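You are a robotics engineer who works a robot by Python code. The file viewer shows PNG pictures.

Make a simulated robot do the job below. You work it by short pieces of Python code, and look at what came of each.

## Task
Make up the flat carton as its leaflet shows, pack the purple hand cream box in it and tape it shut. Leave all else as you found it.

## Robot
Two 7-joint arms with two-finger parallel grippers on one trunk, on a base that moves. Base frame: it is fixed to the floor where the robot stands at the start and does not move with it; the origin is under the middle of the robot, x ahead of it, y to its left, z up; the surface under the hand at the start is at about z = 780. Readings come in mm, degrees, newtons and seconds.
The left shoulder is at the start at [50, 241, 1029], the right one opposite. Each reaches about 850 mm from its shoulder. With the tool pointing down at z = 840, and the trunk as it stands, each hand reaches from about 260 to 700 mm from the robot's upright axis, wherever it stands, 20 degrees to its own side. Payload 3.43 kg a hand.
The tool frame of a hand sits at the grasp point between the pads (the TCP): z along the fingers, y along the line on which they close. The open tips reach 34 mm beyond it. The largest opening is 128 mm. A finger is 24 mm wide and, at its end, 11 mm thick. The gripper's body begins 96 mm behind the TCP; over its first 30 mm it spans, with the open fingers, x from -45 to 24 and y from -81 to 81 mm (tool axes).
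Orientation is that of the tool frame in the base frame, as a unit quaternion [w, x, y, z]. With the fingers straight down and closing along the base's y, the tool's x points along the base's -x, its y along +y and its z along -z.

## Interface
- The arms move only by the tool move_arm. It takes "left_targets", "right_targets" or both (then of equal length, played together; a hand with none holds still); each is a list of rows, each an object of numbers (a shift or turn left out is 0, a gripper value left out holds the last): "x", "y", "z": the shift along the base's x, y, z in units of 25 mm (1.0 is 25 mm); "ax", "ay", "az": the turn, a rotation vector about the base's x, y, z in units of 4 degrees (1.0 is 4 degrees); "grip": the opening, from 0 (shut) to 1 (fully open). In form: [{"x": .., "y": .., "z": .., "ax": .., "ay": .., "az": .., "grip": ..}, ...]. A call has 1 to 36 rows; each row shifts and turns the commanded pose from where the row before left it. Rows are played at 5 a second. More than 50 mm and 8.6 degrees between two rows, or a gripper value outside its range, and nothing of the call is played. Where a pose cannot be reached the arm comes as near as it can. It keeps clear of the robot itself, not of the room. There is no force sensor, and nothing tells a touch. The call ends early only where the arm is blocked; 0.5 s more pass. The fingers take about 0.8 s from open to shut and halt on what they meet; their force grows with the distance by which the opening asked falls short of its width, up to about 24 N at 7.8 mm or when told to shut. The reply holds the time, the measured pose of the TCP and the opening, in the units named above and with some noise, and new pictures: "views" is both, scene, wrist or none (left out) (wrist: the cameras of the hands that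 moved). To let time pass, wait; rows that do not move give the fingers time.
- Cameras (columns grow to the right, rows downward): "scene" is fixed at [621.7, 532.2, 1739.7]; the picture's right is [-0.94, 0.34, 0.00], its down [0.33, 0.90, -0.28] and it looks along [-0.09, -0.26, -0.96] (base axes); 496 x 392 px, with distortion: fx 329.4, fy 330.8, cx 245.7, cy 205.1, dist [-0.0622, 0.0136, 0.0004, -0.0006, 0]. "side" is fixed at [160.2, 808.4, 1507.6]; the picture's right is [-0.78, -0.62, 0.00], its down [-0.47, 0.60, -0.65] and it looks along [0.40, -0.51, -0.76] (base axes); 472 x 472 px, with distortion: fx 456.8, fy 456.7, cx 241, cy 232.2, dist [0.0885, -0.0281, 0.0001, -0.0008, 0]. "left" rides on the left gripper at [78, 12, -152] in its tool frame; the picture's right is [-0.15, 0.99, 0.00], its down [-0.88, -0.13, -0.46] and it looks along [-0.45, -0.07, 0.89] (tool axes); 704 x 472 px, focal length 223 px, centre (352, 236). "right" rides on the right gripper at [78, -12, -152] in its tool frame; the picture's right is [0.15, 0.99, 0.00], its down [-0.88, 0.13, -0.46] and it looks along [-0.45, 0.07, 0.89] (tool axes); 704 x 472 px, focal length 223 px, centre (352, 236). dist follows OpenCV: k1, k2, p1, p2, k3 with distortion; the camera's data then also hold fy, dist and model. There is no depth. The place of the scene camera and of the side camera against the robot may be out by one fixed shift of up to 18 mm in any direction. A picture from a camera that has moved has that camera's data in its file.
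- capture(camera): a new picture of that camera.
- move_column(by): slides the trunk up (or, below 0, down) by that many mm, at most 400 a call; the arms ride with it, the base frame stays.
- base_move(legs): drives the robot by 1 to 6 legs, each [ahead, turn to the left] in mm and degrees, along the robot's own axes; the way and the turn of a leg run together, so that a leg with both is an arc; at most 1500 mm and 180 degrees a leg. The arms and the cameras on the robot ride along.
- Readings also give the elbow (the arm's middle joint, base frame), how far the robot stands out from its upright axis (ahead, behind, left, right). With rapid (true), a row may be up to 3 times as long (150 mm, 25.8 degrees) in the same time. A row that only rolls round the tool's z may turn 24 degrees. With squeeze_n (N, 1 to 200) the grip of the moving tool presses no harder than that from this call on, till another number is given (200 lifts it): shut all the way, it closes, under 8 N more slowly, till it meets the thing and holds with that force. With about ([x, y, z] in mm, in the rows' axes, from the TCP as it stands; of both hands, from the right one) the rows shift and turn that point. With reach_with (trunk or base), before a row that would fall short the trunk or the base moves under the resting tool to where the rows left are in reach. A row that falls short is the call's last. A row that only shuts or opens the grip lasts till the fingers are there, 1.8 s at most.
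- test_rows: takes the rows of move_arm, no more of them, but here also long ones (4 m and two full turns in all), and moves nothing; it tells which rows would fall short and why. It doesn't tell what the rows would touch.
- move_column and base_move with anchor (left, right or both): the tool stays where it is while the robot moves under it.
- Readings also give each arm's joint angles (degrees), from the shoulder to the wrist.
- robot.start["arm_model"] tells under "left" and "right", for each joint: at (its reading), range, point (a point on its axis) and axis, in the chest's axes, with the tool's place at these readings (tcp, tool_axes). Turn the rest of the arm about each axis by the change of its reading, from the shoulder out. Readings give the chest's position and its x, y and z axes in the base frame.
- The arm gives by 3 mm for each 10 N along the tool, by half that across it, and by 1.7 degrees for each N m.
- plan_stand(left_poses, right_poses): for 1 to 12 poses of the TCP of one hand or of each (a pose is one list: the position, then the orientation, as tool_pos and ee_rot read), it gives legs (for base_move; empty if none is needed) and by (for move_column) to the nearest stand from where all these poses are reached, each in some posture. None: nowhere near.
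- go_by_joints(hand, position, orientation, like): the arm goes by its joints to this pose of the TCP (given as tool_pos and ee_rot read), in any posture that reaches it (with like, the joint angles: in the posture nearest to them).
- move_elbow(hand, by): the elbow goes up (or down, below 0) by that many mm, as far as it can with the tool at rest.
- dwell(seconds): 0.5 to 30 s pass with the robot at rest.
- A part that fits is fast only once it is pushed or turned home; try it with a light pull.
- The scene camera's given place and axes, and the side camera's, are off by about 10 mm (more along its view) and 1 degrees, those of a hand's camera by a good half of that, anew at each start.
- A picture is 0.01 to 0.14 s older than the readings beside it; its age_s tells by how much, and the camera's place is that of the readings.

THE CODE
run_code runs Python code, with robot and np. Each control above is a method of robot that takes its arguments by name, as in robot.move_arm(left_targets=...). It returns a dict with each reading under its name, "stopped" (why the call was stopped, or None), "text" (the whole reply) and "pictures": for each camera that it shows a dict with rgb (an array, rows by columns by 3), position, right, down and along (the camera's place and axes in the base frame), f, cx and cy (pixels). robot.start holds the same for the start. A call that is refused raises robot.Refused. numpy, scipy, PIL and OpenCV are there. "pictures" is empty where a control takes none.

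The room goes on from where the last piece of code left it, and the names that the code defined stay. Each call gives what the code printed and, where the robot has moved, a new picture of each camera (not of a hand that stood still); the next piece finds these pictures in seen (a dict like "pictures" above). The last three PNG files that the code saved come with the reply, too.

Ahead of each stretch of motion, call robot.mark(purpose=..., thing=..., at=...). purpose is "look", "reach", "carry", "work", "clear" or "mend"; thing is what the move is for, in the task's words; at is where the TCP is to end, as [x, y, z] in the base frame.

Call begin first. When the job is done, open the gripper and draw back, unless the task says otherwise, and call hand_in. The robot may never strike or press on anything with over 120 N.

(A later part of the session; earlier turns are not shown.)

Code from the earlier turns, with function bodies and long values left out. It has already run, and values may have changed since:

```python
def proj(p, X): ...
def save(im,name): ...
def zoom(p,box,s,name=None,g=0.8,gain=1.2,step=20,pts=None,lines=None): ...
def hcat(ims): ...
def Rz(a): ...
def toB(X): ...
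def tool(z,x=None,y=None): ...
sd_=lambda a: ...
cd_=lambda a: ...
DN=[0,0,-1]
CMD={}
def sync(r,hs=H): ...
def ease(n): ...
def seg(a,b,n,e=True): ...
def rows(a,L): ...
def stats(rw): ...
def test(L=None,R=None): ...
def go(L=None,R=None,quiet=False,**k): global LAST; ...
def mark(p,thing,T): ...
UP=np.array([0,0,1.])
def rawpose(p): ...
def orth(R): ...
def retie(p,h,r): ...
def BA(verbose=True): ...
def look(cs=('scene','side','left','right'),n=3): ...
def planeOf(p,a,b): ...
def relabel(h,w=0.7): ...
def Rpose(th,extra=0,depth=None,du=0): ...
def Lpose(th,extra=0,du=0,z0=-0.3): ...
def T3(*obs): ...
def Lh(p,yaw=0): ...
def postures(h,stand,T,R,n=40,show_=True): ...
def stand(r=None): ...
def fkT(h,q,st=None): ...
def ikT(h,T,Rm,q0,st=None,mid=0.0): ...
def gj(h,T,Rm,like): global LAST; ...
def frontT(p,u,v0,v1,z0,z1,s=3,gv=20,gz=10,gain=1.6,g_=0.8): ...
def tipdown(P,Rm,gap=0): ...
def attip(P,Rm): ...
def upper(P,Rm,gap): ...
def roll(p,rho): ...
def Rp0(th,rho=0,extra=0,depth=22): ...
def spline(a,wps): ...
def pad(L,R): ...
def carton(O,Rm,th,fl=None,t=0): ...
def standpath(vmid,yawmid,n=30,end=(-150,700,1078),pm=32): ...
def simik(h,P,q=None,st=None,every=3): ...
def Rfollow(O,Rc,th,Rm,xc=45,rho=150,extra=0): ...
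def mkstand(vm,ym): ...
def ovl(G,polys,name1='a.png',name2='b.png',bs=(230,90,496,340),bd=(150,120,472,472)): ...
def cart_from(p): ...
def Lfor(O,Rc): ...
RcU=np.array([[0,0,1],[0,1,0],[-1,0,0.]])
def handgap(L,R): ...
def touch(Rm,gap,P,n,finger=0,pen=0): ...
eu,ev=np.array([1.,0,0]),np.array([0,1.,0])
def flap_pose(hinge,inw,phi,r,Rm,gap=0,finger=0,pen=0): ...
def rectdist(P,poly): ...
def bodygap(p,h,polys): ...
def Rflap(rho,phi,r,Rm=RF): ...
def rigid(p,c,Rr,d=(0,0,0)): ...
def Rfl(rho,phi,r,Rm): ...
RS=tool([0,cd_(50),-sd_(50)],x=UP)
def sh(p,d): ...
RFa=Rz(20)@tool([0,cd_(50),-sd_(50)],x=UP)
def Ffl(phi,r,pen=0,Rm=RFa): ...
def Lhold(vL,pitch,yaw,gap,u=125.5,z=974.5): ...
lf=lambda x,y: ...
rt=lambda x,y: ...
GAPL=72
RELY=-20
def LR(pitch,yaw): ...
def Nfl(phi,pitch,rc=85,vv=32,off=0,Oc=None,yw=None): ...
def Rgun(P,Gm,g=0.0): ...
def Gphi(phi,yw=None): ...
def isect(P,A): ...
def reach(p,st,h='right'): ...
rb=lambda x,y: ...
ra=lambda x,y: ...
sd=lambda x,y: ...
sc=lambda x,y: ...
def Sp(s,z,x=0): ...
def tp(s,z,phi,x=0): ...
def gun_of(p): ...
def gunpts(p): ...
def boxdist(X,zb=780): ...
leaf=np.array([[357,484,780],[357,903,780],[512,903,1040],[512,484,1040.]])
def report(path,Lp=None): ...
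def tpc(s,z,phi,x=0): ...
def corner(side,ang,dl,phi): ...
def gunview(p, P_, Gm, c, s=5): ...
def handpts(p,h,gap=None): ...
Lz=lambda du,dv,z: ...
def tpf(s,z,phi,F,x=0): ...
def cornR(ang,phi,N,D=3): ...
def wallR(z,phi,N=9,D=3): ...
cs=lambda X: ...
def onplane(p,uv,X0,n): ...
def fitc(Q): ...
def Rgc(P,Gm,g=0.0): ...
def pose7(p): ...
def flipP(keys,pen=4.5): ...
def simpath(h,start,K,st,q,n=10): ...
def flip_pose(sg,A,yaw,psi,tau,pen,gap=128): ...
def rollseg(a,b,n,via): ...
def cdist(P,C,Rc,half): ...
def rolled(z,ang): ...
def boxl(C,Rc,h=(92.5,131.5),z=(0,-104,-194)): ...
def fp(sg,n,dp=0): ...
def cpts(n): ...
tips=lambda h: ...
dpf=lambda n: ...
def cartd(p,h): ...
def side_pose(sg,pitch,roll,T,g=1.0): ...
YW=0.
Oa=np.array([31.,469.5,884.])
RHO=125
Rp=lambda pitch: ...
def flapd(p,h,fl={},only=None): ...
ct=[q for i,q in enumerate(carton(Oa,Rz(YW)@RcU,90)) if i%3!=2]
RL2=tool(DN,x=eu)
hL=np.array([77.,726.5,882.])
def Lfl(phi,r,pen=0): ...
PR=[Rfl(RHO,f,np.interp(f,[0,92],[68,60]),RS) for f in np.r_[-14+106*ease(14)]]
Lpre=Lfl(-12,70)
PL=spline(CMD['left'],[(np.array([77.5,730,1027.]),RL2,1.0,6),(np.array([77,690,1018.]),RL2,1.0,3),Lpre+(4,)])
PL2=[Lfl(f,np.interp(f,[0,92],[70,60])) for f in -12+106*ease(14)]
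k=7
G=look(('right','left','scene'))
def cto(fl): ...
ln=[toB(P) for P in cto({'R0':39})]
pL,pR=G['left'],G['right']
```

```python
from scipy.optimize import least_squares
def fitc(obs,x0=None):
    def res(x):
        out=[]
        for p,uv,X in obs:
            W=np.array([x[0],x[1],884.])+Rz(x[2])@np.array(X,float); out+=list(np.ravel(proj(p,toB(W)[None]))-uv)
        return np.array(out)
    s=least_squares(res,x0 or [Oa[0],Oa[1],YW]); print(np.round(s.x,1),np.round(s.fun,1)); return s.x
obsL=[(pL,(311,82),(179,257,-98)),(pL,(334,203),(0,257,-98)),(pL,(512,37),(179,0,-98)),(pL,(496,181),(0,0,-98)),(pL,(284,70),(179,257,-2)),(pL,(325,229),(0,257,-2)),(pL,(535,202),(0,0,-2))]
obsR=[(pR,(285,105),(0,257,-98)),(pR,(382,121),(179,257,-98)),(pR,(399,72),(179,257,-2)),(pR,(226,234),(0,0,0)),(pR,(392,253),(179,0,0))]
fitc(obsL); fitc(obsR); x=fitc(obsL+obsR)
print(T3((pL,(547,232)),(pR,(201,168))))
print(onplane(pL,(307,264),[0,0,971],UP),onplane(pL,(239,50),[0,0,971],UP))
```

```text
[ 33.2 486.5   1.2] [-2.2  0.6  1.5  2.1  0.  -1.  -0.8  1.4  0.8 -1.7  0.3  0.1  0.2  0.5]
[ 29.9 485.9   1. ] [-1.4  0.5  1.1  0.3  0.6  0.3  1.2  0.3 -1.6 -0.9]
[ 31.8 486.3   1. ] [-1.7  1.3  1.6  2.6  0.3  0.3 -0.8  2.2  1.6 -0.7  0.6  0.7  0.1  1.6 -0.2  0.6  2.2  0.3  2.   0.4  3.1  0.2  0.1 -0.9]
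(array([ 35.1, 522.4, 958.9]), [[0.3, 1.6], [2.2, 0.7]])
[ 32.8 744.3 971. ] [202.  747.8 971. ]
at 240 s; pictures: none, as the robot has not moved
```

```python
Oa=np.array([31.5,486.3,884.]); YW=1.0
Cp=lambda x,y,z=0:Oa+Rz(YW)@np.array([x,y,z],float)
hL=Cp(47,257,-2)
Lpre=Lfl(-12,70); print(Lpre[0])
c=CMD['left']
P=spline(c,[(np.array([c[0][0],c[0][1]+1,1012.]),RL2,1.0,3),(np.array([75,697,1013.]),RL2,1.0,2),Lpre+(4,)])
print([np.round(p[0]) for p in P])
mark('mend','short flaps',Lpre[0]); r=go(L=P)
G=look(('right','left','scene'))
ln=[toB(P) for P in cto({'R0':25})]
save(hcat([zoom(G['right'],(150,0,480,300),2.8,lines=ln,gain=1.5),zoom(G['left'],(200,0,704,330),1.9,lines=ln,gain=2.0)]),'a.png')
```

```text
[ 74.  697.4 982.9]
[array([ 77., 680., 992.]), array([  77.,  680., 1005.]), array([  77.,  681., 1012.]), array([  76.,  689., 1013.]), array([  75.,  697., 1013.]), array([  75.,  697., 1009.]), array([ 74., 697., 999.]), array([ 74., 697., 989.]), array([ 74., 697., 983.])]
t 242.0 stopped None
left T [ 73.7 697.3 982.8] z [-0.0, 0.0, -1.0] x [1.0, -0.0, -0.0] gap 126.1 q [ 122   -1 -109   89  -56   74   45] el [-144.4  889.2 1286.6]
right T [155.3 484.6 962.1] z [0.0, 0.64, -0.77] x [0.0, 0.77, 0.64] gap 0.2 q [ 120  110 -110  138  -73   66  -28] el [   6.    80.4 1077.7]
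base [-281.1  530.7 1128.9] hd 34.7
left meas-cmd [-0.3 -0.  -0.1] [ 0.   0.2 -0.1] gap 126.1
right meas-cmd [-0.7  0.3  0.6] [-0.1  0.1 -0.1] gap 0.2
at 242 s; pictures: scene, left, side, a.png
```

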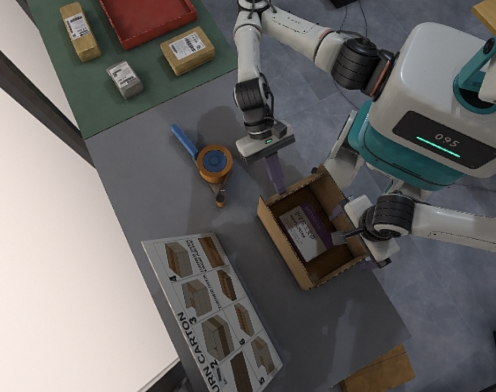

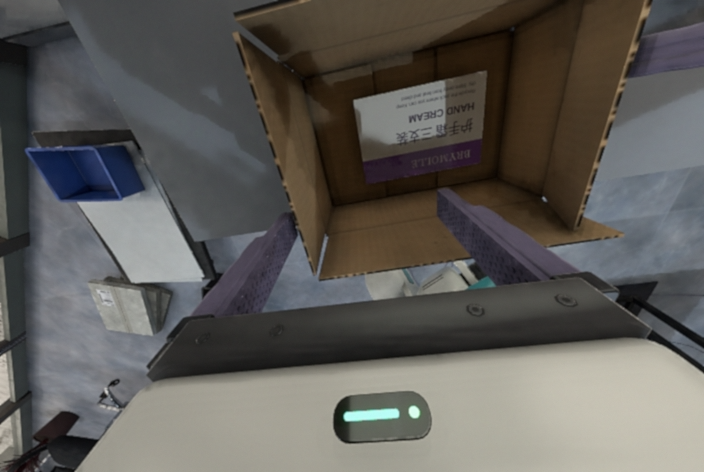

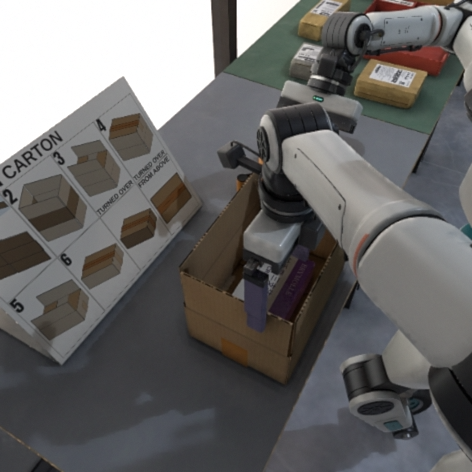

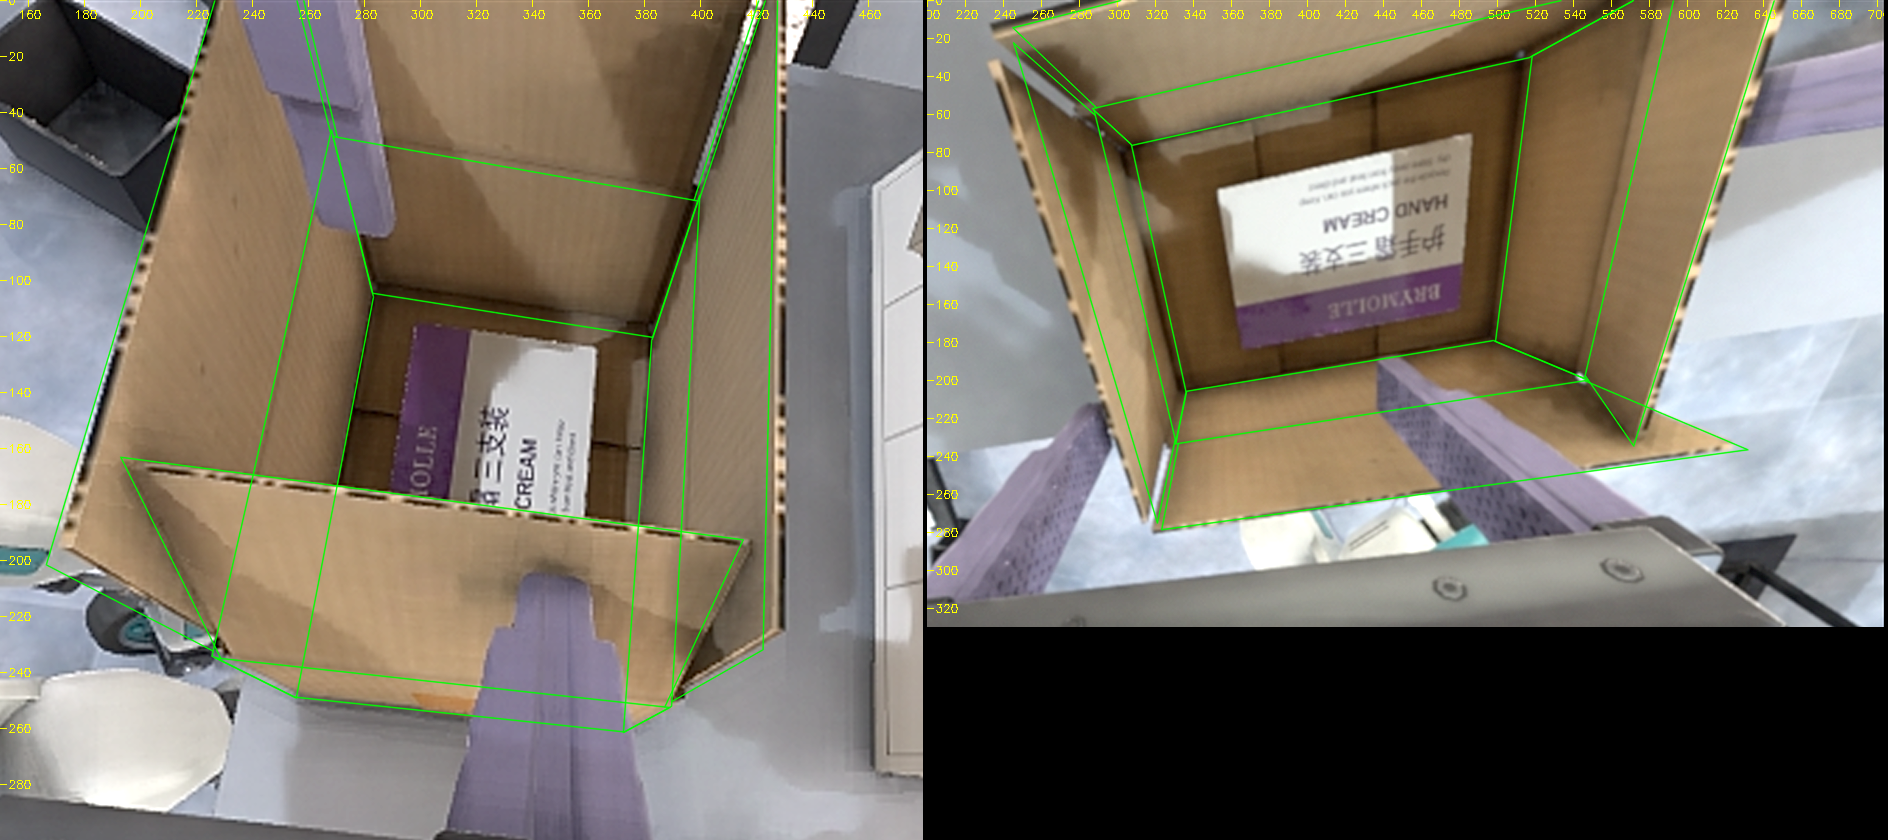

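```python
Oa=np.array([31.5,490.3,884.]); YW=1.0; hL=Cp(45,257,-2)
fR=np.interp(np.arange(1,13),[0,2,12],[22,27,92]); fL=np.interp(np.arange(1,13),[0,2,12],[-9,2,30])
PR=[Rfl(RHO-1,f,np.interp(f,[22,92],[60,60]),RS) for f in fR]
print(CMD['right'][0],Rfl(RHO,21,58,RS)[0],PR[0][0])
PL=[Lfl(f,np.interp(f,[0,92],[70,60])) for f in fL]
print(handgap(PL,PR))
if test(L=PL,R=PR):
    mark('work','short flaps',PR[-1][0]); r=go(L=PL,R=PR)
G=look(('right','left','scene'))
ln=[toB(P) for P in cto({'R0':92,'L0':30})]
save(hcat([zoom(G['right'],(150,0,520,300),2.5,lines=ln,gain=1.5),zoom(G['left'],(170,0,674,330),1.9,lines=ln,gain=2.0)]),'a.png')
```

```text
[156.  484.3 961.5] [156.5 481.2 965.3] [155.5 486.1 965.9]
[118 110 101  94  88  83  80  78  76  71  66  62]
left 12 max 7 mm 0.0 deg
right 12 max 8 mm 0.0 deg
every row is in reach
t 244.7 stopped None
left T [ 70.3 653.9 977.7] z [-0.0, 0.01, -1.0] x [1.0, 0.01, -0.0] gap 127.1 q [ 122   -7 -107   87  -55   74   50] el [-134.5  862.2 1286.2]
right T [154.4 529.4 918.5] z [0.0, 0.64, -0.77] x [0.0, 0.77, 0.64] gap 0.2 q [ 113  100 -118  138  -83   51  -21] el [  51.9   95.1 1107.6]
base [-281.1  530.7 1128.9] hd 34.7
left meas-cmd [-1.7  1.8  0.3] [0.5 0.1 0.5] gap 127.1
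right meas-cmd [-1.1  0.6  1.9] [-0.1  0.1 -0.1] gap 0.2
at 245 s; pictures: scene, right, left, side, a.png
```

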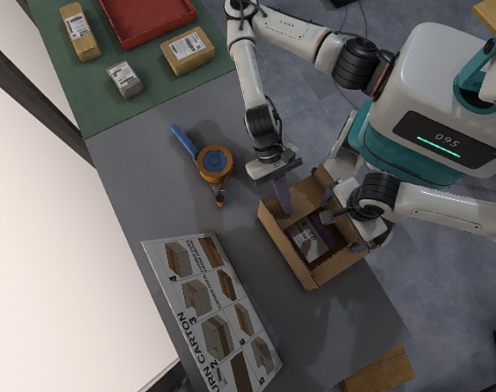

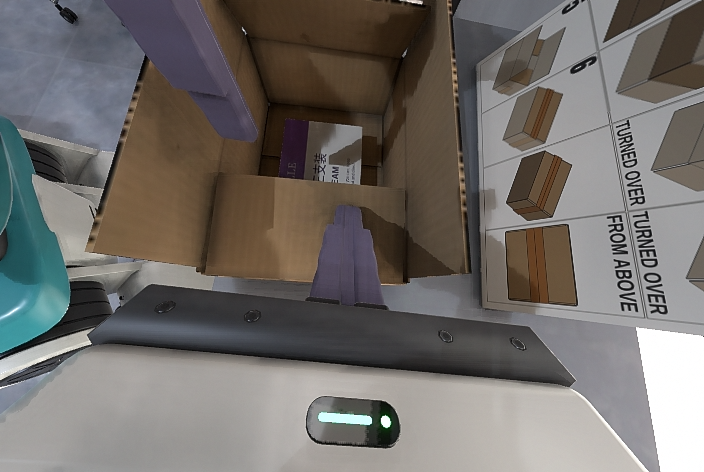

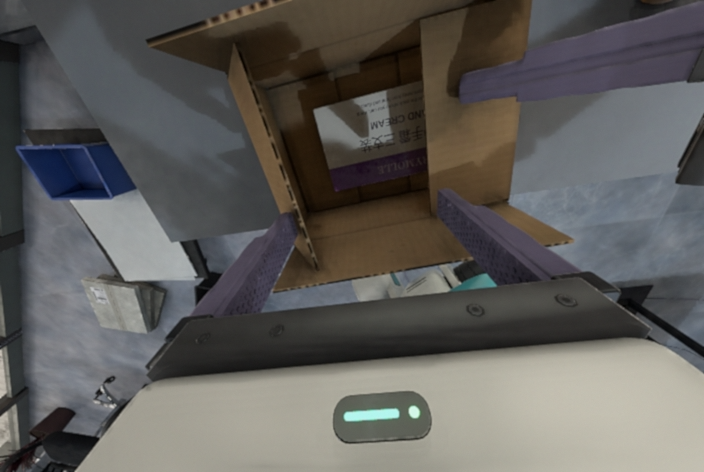

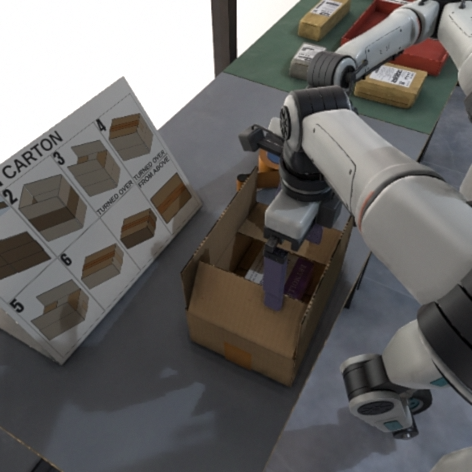

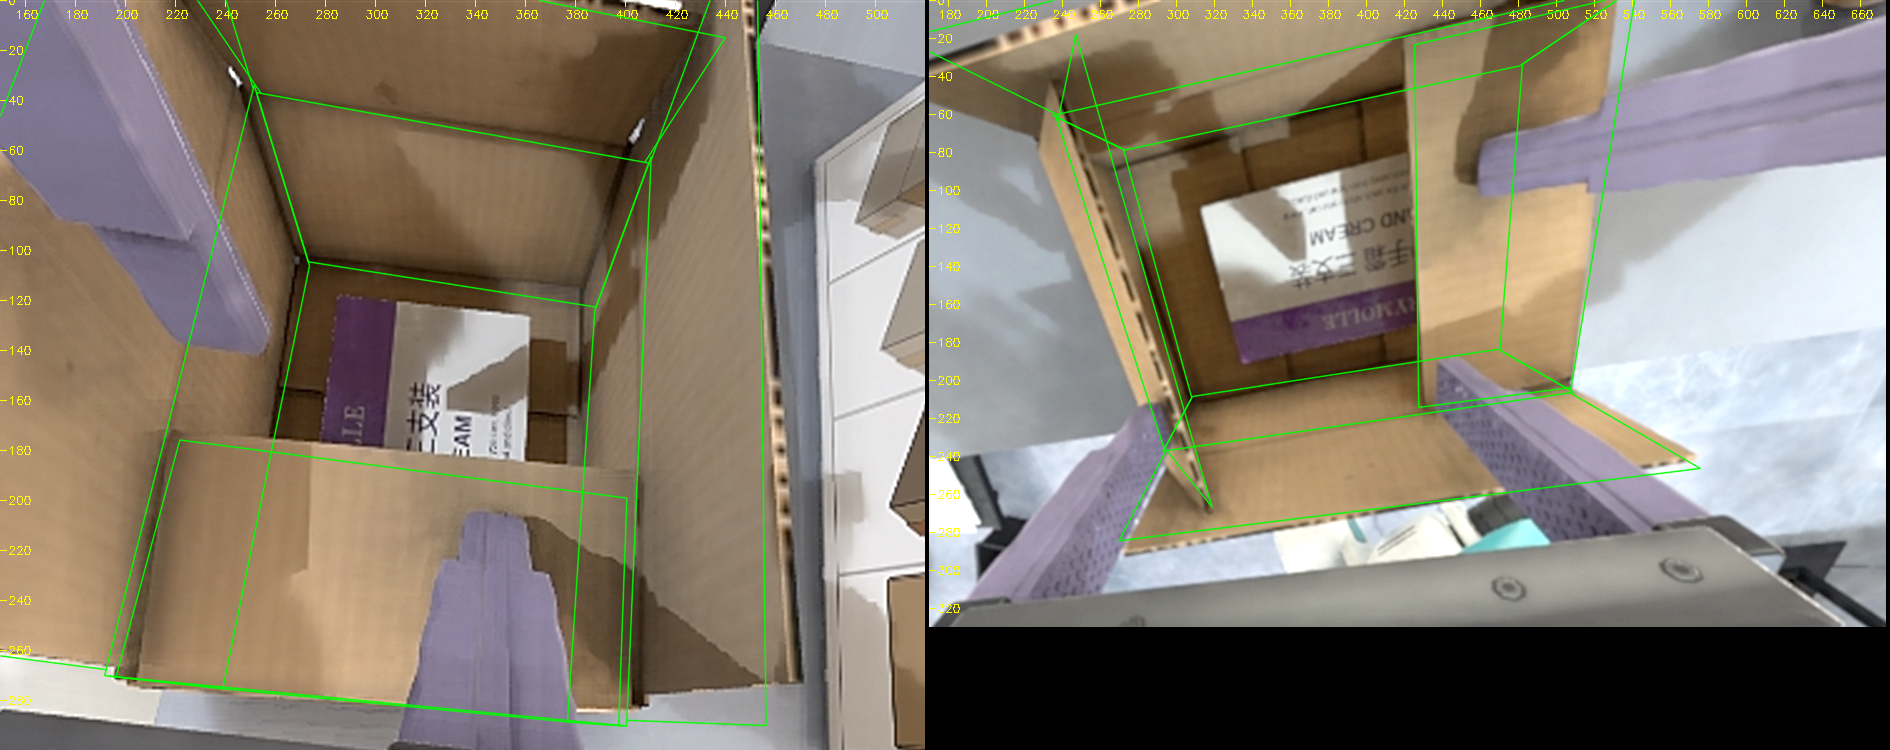

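```python
pL,pR=G['left'],G['right']
x=fitc([(pR,(269,104),(0,257,-98)),(pR,(383,116),(179,257,-98)),(pR,(402,58),(179,257,-2)),(pR,(246,33),(0,257,-2)),(pR,(199,270),(0,0,0)),(pR,(405,279),(179,0,0)),(pL,(267,90),(179,257,-98)),(pL,(307,212),(0,257,-98)),(pL,(505,202),(0,0,0))])
Oa=np.array([x[0],x[1],884.]); YW=x[2]; hL=Cp(46,257,-2)
ln=[toB(P) for P in cto({'R0':92,'L0':32})]
save(hcat([zoom(G['right'],(150,0,520,300),2.5,lines=ln,gain=1.5),zoom(G['left'],(170,0,674,330),1.9,lines=ln,gain=2.0)]),'a.png')
print(CMD['left'][0],Lfl(32,66)[0],Lfl(93,60)[0])
```

```text
[ 36.1 492.2   3.8] [-1.  -1.2  0.6  0.3  1.3 -2.  -1.   0.4 -1.  -1.6  0.7 -0.3 -0.5 -2.6  1.3  1.6  2.9  0.6]
[ 72.  652.1 977.4] [ 65.  654.  975.7] [ 65.  622.9 916.1]
at 245 s; pictures: a.png
```

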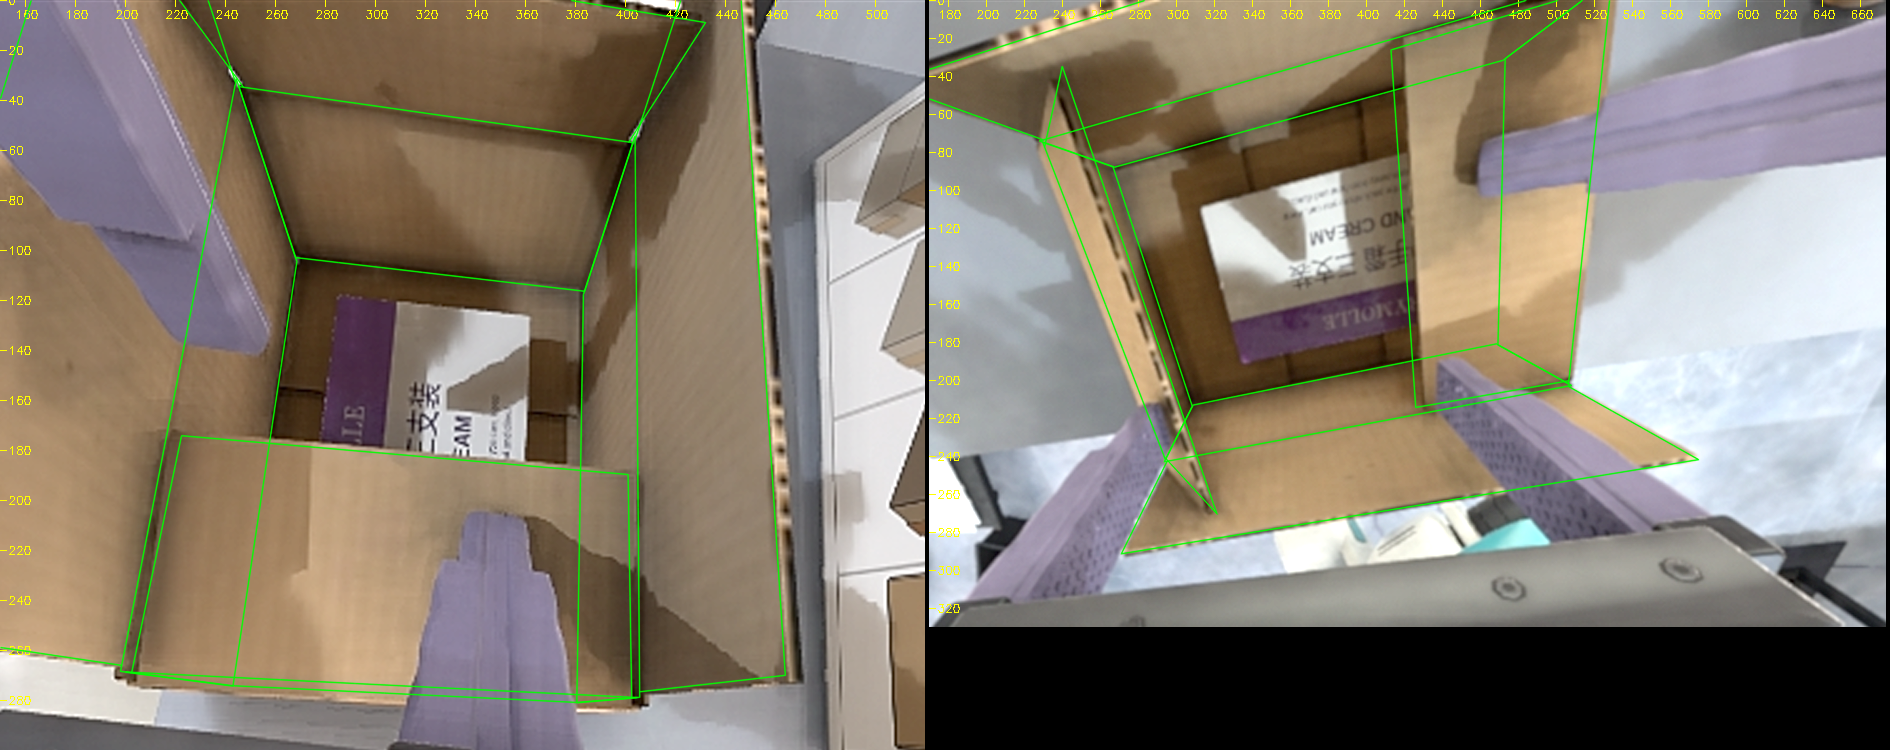

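```python
Oa=np.array([35.3,492.,884.]); YW=3.5; hL=Cp(51,257,-2); print(hL)
PL=[Lfl(f,np.interp(f,[30,95],[66,60])) for f in 30+65*ease(10)]
print(PL[0][0],PL[-1][0],handgap(PL,None))
if test(L=PL):
    mark('work','short flaps',PL[-1][0]); r=go(L=PL)
G=look()
ln=[toB(P) for P in cto({'R0':93,'L0':93})]
save(hcat([zoom(G['right'],(150,0,520,300),2.5,lines=ln,gain=1.5),zoom(G['left'],(170,0,674,330),1.9,lines=ln,gain=2.0)]),'a.png')
```

```text
[ 70.5 751.6 882. ]
[ 70.5 651.8 974.2] [ 70.5 622.8 914.2] [63 58 54 49 44 42 43 46 49 49]
left 10 max 9 mm 0.0 deg
every row is in reach
t 247.4 stopped None
left T [ 69.4 621.  916.4] z [0.01, -0.0, -1.0] x [1.0, -0.0, 0.01] gap 127.3 q [ 118  -13 -111   88  -59   66   54] el [-105.1  837.8 1257. ]
right T [154.5 529.5 916.5] z [0.0, 0.64, -0.77] x [0.0, 0.77, 0.64] gap 0.2 q [ 113   99 -118  138  -84   51  -21] el [  53.5   92.7 1105.6]
base [-281.1  530.8 1128.9] hd 34.7
left meas-cmd [-1.1 -1.8  2.2] [-0.1 -0.3 -0.2] gap 127.3
right meas-cmd [-1.   0.7 -0.1] [-0.1  0.1 -0.2] gap 0.2
at 247 s; pictures: scene, left, side, a.png
```

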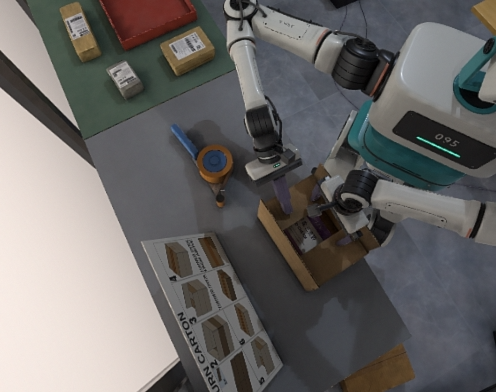

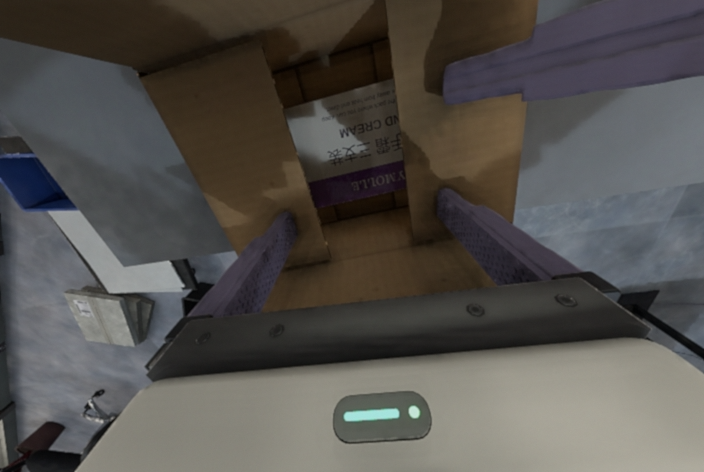

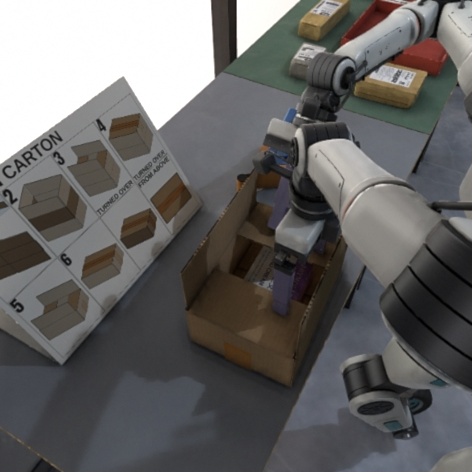

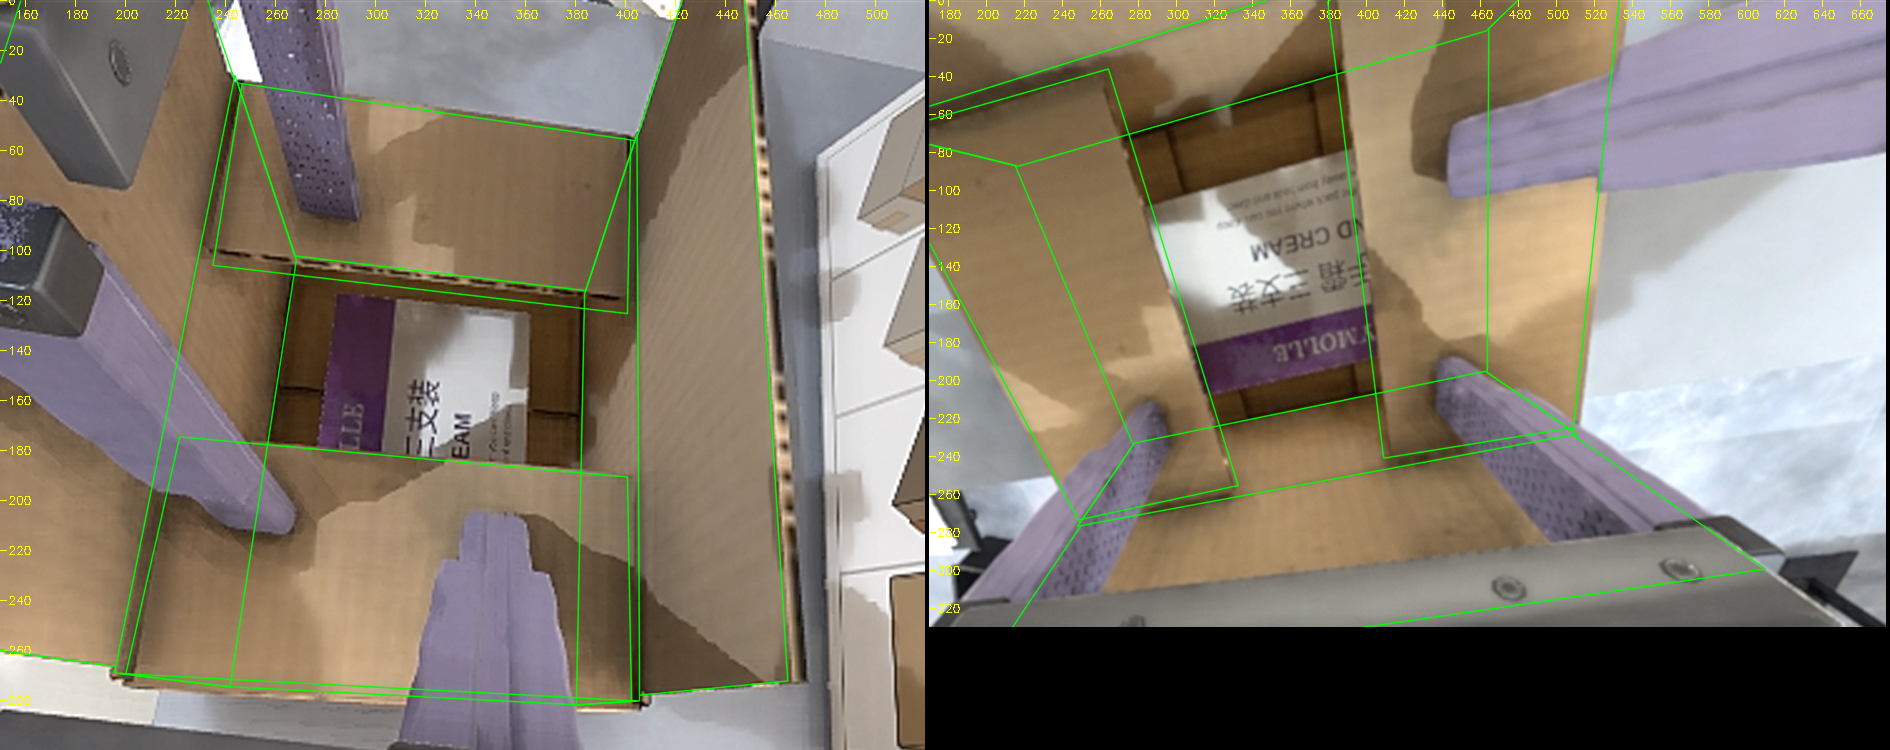

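```python
Oa=np.array([35.6,492.,884.]); YW=3.5
def Ffl(phi,r,pen=0,y=66,Rm=None): return flap_pose(Cp(179,y,0),-Rz(YW)@eu,phi,r,RFa if Rm is None else Rm,0,0,pen)
Fpre=Ffl(-13,79); print(Fpre[0])
c=CMD['right']; Rmid=Rz(10)@RS
P=spline(c,[(c[0]+[2,-6,40],RS,0,3),(np.array([185,520,1015.]),Rmid,0,5),(np.array([238,532,1020.]),RFa,0,4),Fpre+(4,)])
fl={'R0':93,'L0':93}
print([int(flapd(p,'right',fl)) for p in P]); print(handgap(None,P))
phs=-13+101*ease(16); rr=lambda f:np.interp(f,[0,45,88],[79,68,66])
PF=[Ffl(f,rr(f)) for f in phs]
print(np.round(phs),handgap(None,PF))
for f,p in zip(phs,PF):
    X=handpts(p,'right')[0]; X=X[np.linalg.norm(X-(p[0]+34*p[1][:,2]),axis=1)>30]; q=carton(Oa,Rz(YW)@RcU,90,{'F0':f})[7]
    Q=(X-q[0]); n=np.cross(q[1]-q[0],q[3]-q[0]); n/=np.linalg.norm(n)
    print(int(f),round(rectdist(X,q).min(),1),int(rectdist(X,leaf).min()),end=' | ')
simik('right',P+PF); test(R=P+PF)
```

```text
[251.  550.3 983.4]
[14, 29, 38, 37, 33, 32, 26, 20, 12, 11, 12, 17, 18, 19, 19, 21]
[51 58 57 55 55 59 67 73 73 73 76 79 82 87 92 96]
[-9. -5.  1.  8. 14. 22. 30. 38. 45. 53. 61. 67. 74. 80. 84. 88.] [59 77 92 87 82 79 77 76 72 68 66 65 62 59 56 54 52 51]
-9 10.6 140 | -4 11.5 147 | 1 12.3 155 | 7 12.7 163 | 14 13.2 170 | 21 14.6 177 | 29 17.2 182 | 37 19.5 186 | 45 21.5 188 | 53 23.2 191 | 60 24.4 193 | 67 25.2 193 | 73 25.7 193 | 79 25.9 192 | 84 25.9 190 | 88 25.8 188 | [158. 523. 957.] [ 117  101 -112  137  -77   59  -21] 0.0
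[170. 521. 999.] [ 121   98 -108  131  -67   66  -27] 0.0
[ 197.  521. 1017.] [ 122   91 -108  120  -58   71  -40] 0.0
[ 238.  532. 1020.] [ 120   82 -110  106  -52   74  -54] 0.0
[249. 547. 991.] [ 116   79 -112  104  -52   69  -57] 0.0
[239. 550. 988.] [ 116   80 -112  106  -53   67  -55] 0.0
[211. 548. 986.] [ 117   83 -112  113  -55   66  -51] 0.0
[185. 546. 973.] [ 117   86 -113  119  -58   64  -49] 0.0
[165. 545. 954.] [ 115   89 -114  124  -61   61  -47] 0.0
[155. 544. 933.] [ 113   90 -116  126  -63   57  -47] 0.0
right 32 max 16 mm 3.3 deg
every row is in reach
at 247 s; pictures: scene, side
```

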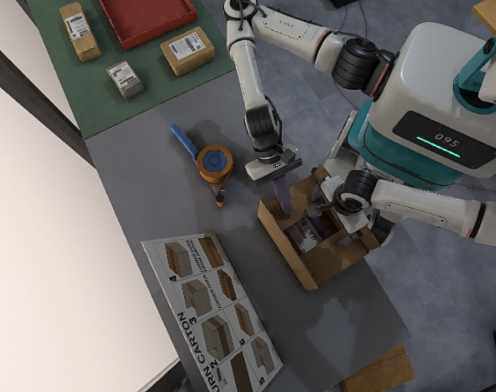

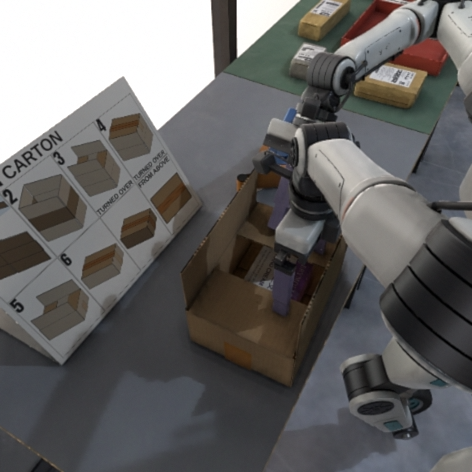

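```python
rr=lambda f:np.interp(f,[0,45,88],[75,67,66])
Fpre=Ffl(-13,75)
P=spline(c,[(c[0]+[2,-6,42],RS,0,3),(np.array([185,520,1020.]),Rmid,0,5),(np.array([240,532,1024.]),RFa,0,4),Fpre+(4,)])
PF=[Ffl(f,rr(f)) for f in phs]
mark('reach','long flaps',Fpre[0]); r=go(R=P,quiet=True)
mark('work','long flaps',PF[-1][0]); r=go(R=PF[:9])
G=look()
ln=[toB(P) for P in cto({'R0':93,'L0':93,'F0':45})]
save(hcat([zoom(G['right'],(120,0,490,300),2.5,lines=ln,gain=1.5),zoom(G['left'],(100,0,604,330),1.9,lines=ln,gain=2.0)]),'a.png')
```

```text
left meas-cmd [-1.1 -1.8  2. ] [-0.1 -0.3 -0.2] gap 127.7
right meas-cmd [0.2 0.7 0.5] [-0.   0.1  0.2] gap 0.2
t 253.3 stopped None
left T [ 68.4 621.9 915.7] z [0.0, 0.0, -1.0] x [1.0, -0.01, 0.0] gap 128.1 q [ 118  -13 -111   88  -59   66   54] el [-107.   839.7 1264.2]
right T [181.8 546.  971.9] z [-0.21, 0.61, -0.77] x [-0.27, 0.72, 0.64] gap 0.2 q [ 113   87 -110  121  -59   63  -48] el [ 103.6  130.3 1139.9]
base [-281.2  530.7 1132.4] hd 34.7
left meas-cmd [-2.1 -0.9  1.5] [ 0.   0.  -0.3] gap 128.1
right meas-cmd [2.6 0.1 5.6] [ 0.1 -0.6 -0.1] gap 0.2
at 253 s; pictures: scene, right, side, a.png
```

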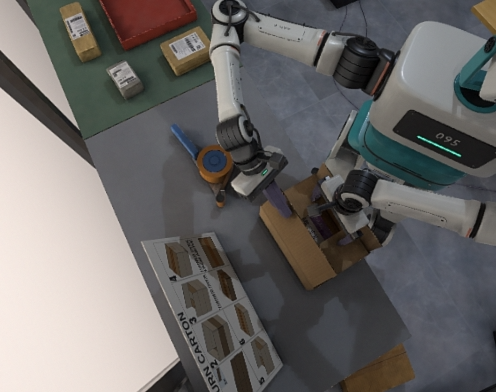

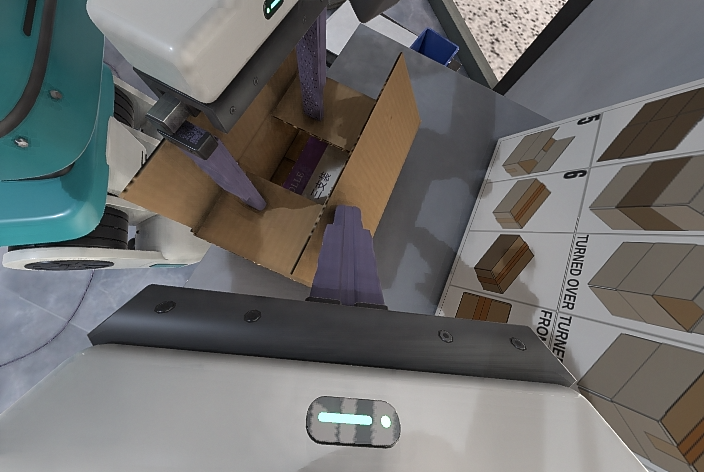

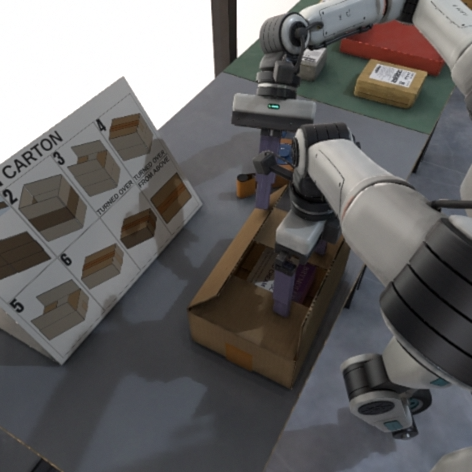

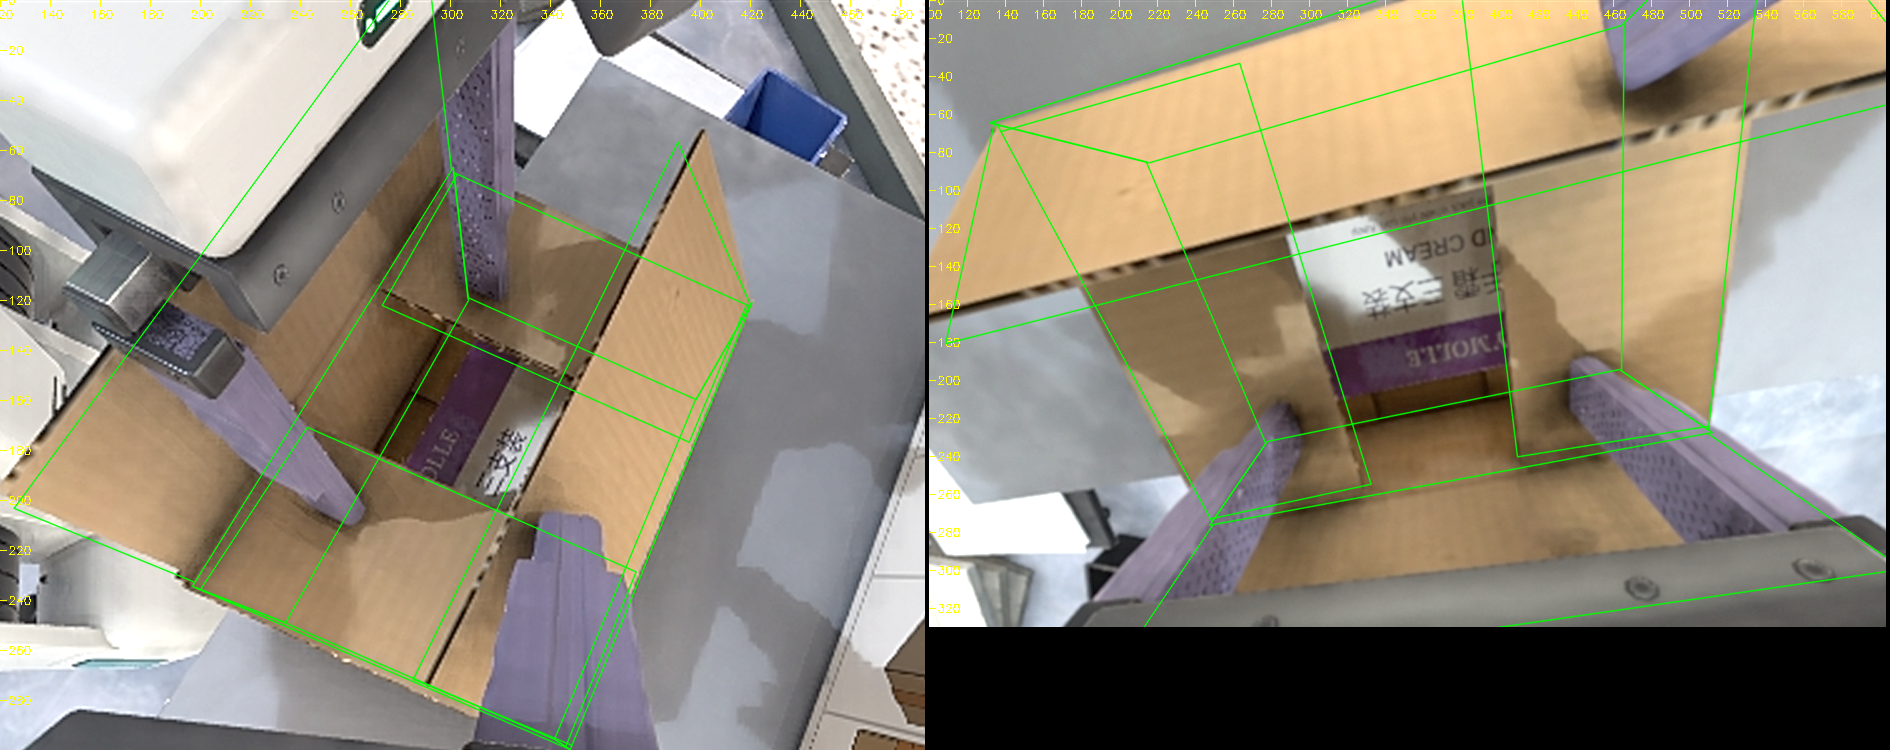

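```python
Oa=np.array([33.8,492.,884.]); YW=3.3
PF=[Ffl(f,np.interp(f,[45,60,90],[67,70,70]),pen=np.interp(f,[80,90],[0,1.0])) for f in (49,55,62,69,76,82,87,90)]
r=go(R=PF)
G=look()
ln=[toB(P) for P in cto({'R0':93,'L0':93,'F0':90})]
save(hcat([zoom(G['right'],(120,0,490,300),2.5,lines=ln,gain=1.5),zoom(G['left'],(100,0,604,330),1.9,lines=ln,gain=2.0)]),'a.png')
```

```text
t 255.2 stopped None
left T [ 68.4 621.8 915.3] z [0.0, 0.0, -1.0] x [1.0, -0.0, 0.0] gap 128.1 q [ 118  -13 -111   88  -59   66   54] el [-105.6  837.2 1263.3]
right T [148.8 543.7 922.4] z [-0.21, 0.61, -0.76] x [-0.26, 0.72, 0.64] gap 0.2 q [ 107   90 -113  128  -66   54  -47] el [  92.2  122.7 1125.9]
base [-281.2  530.7 1132.3] hd 34.7
left meas-cmd [-2.1 -1.   1.1] [ 0.   0.  -0.2] gap 128.1
right meas-cmd [2.6 0.1 3. ] [ 0.3 -0.4 -0.2] gap 0.2
at 255 s; pictures: scene, right, side, a.png
```

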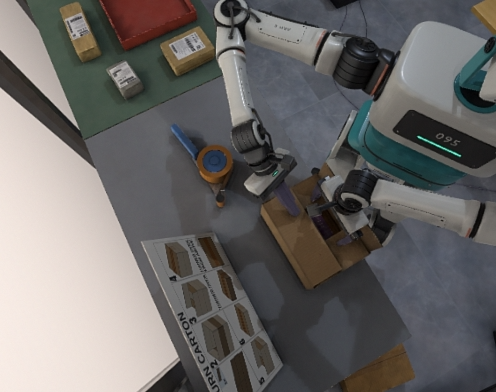

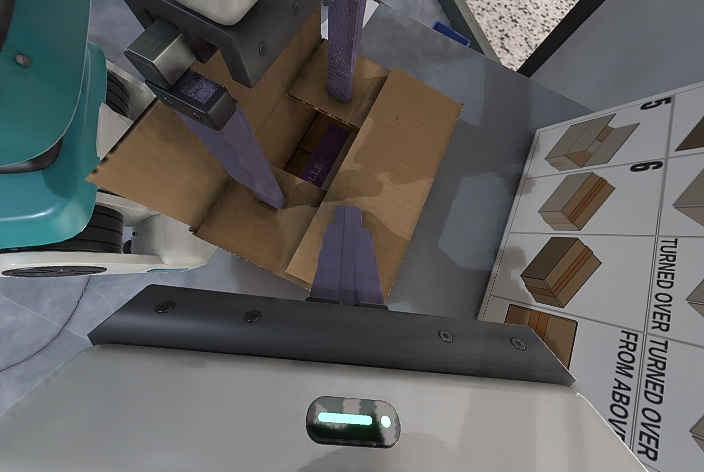

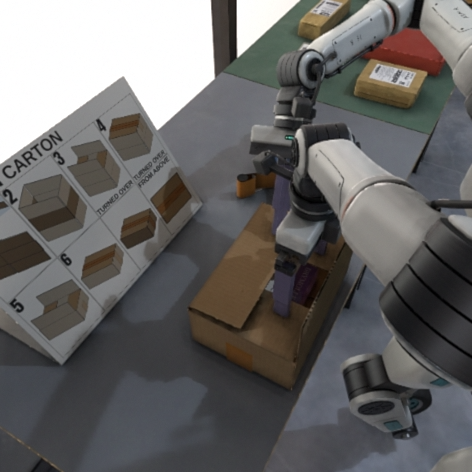

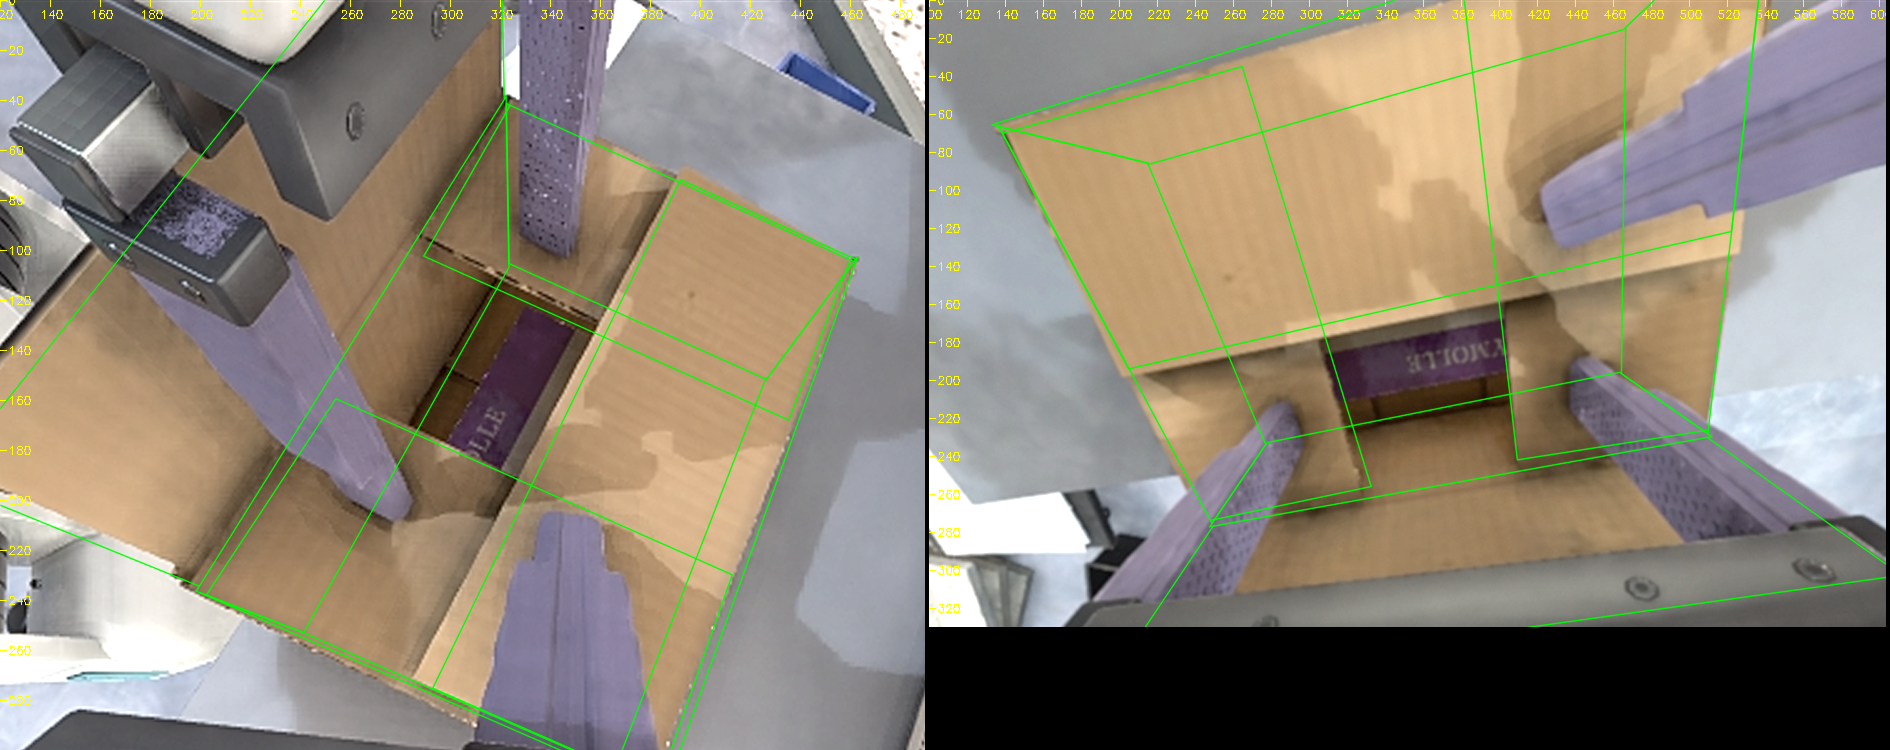

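```python
pL,pR=G['left'],G['right']
print(T3((pR,(392,67)),(pL,(201,198))),T3((pR,(284,270)),(pL,(527,133))),T3((pR,(463,104)),(pL,(134,66))))
x=fitc([(pR,(322,41),(0,257,-1)),(pR,(463,104),(180,255,3)),(pR,(392,67),(89,255,5)),(pR,(284,270),(89,2,5)),(pR,(194,232),(0,0,0)),(pL,(201,198),(89,255,5)),(pL,(527,133),(89,2,5)),(pL,(134,66),(180,255,3))])
Oa=np.array([x[0],x[1],884.]); YW=x[2]
def LR2(pitch,yaw): return Rz(yaw)@tool([cd_(pitch),0,-sd_(pitch)],x=[sd_(pitch),0,cd_(pitch)])
def Nfl(phi,pitch,rc=85,vv=32,off=0,rely=None):
    e1,e2=Rz(YW)@eu,Rz(YW)@ev
    Rm=LR2(pitch,YW+(RELY if rely is None else rely)); d=UP*cd_(phi)+e1*sd_(phi); n=-e1*cd_(phi)+UP*sd_(phi)
    k=min(12,(90-rc)/max(cd_(pitch-phi),.1))*sd_(pitch-phi) if phi<pitch else 11.5*sd_(phi-pitch)
    c=Oa+e2*vv+d*rc+n*(3+k+off)
    return (c-Rm@np.array([0,(GAPL/2+5),34.]),Rm,GAPL/128)
def clear(p,h,fl,idx):
    X=handpts(p,h)[0]; C=carton(Oa,Rz(YW)@RcU,90,fl); return [round(rectdist(X,C[i]).min(),1) for i in idx]
for f,pt in ((-12,58),(0,58),(20,56),(45,50),(70,43),(90,38)):
    p=Nfl(f,pt); tp_=[np.round((p[0]+p[1]@[0,s*41,34]-Oa)@Rz(YW)) for s in (1,-1)]
    print(f,np.round(p[0]),tp_,clear(p,'left',{'N0':f,'F0':90},[1]),handgap([p],None),'wrist',np.round(p[0]-236*p[1][:,2]))
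```

```text
(array([105.8, 754.6, 886.6]), [[-0.1, -0.1], [-0.1, -0.2]]) (array([115.3, 499.7, 892.2]), [[0.2, 0.1], [-0.0, 0.3]]) (array([198.9, 761.4, 880.1]), [[-0.4, -0.0], [-0.7, -0.8]])
[ 26.9 493.4   2.2] [-0.5 -3.3 -0.1 -1.5 -0.3 -0.1  0.8  1.6 -1.8 -0.7  1.3 -0.2 -1.6 -0.9  0.5 -1.6]
-12 [-11. 569. 993.] [array([-32.,  32.,  80.]), array([ -4., 109.,  80.])] [np.float64(0.8)] [50 51 75 97 99] wrist [-130.  607. 1193.]
0 [ 10. 570. 998.] [array([-11.,  32.,  85.]), array([ 17., 109.,  85.])] [np.float64(0.8)] [49 50 68 84 81] wrist [-109.  608. 1198.]
20 [ 43. 571. 994.] [array([23., 32., 82.]), array([ 51., 109.,  82.])] [np.float64(3.9)] [48 49 59 66 62] wrist [ -83.  611. 1190.]
45 [ 75. 573. 973.] [array([58., 32., 63.]), array([ 86., 109.,  63.])] [np.float64(2.2)] [46 45 44 40 39 39] wrist [ -69.  620. 1153.]
70 [ 92. 575. 944.] [array([77., 32., 37.]), array([105., 109.,  37.])] [np.float64(2.0)] [43 39 35 32 25 21] wrist [ -73.  628. 1105.]
90 [ 98. 576. 917.] [array([85., 32., 12.]), array([113., 109.,  12.])] [np.float64(2.6)] [43 38 34 30 26 22 19] wrist [ -79.  633. 1062.]
at 255 s; pictures: none, as the robot has not moved
```

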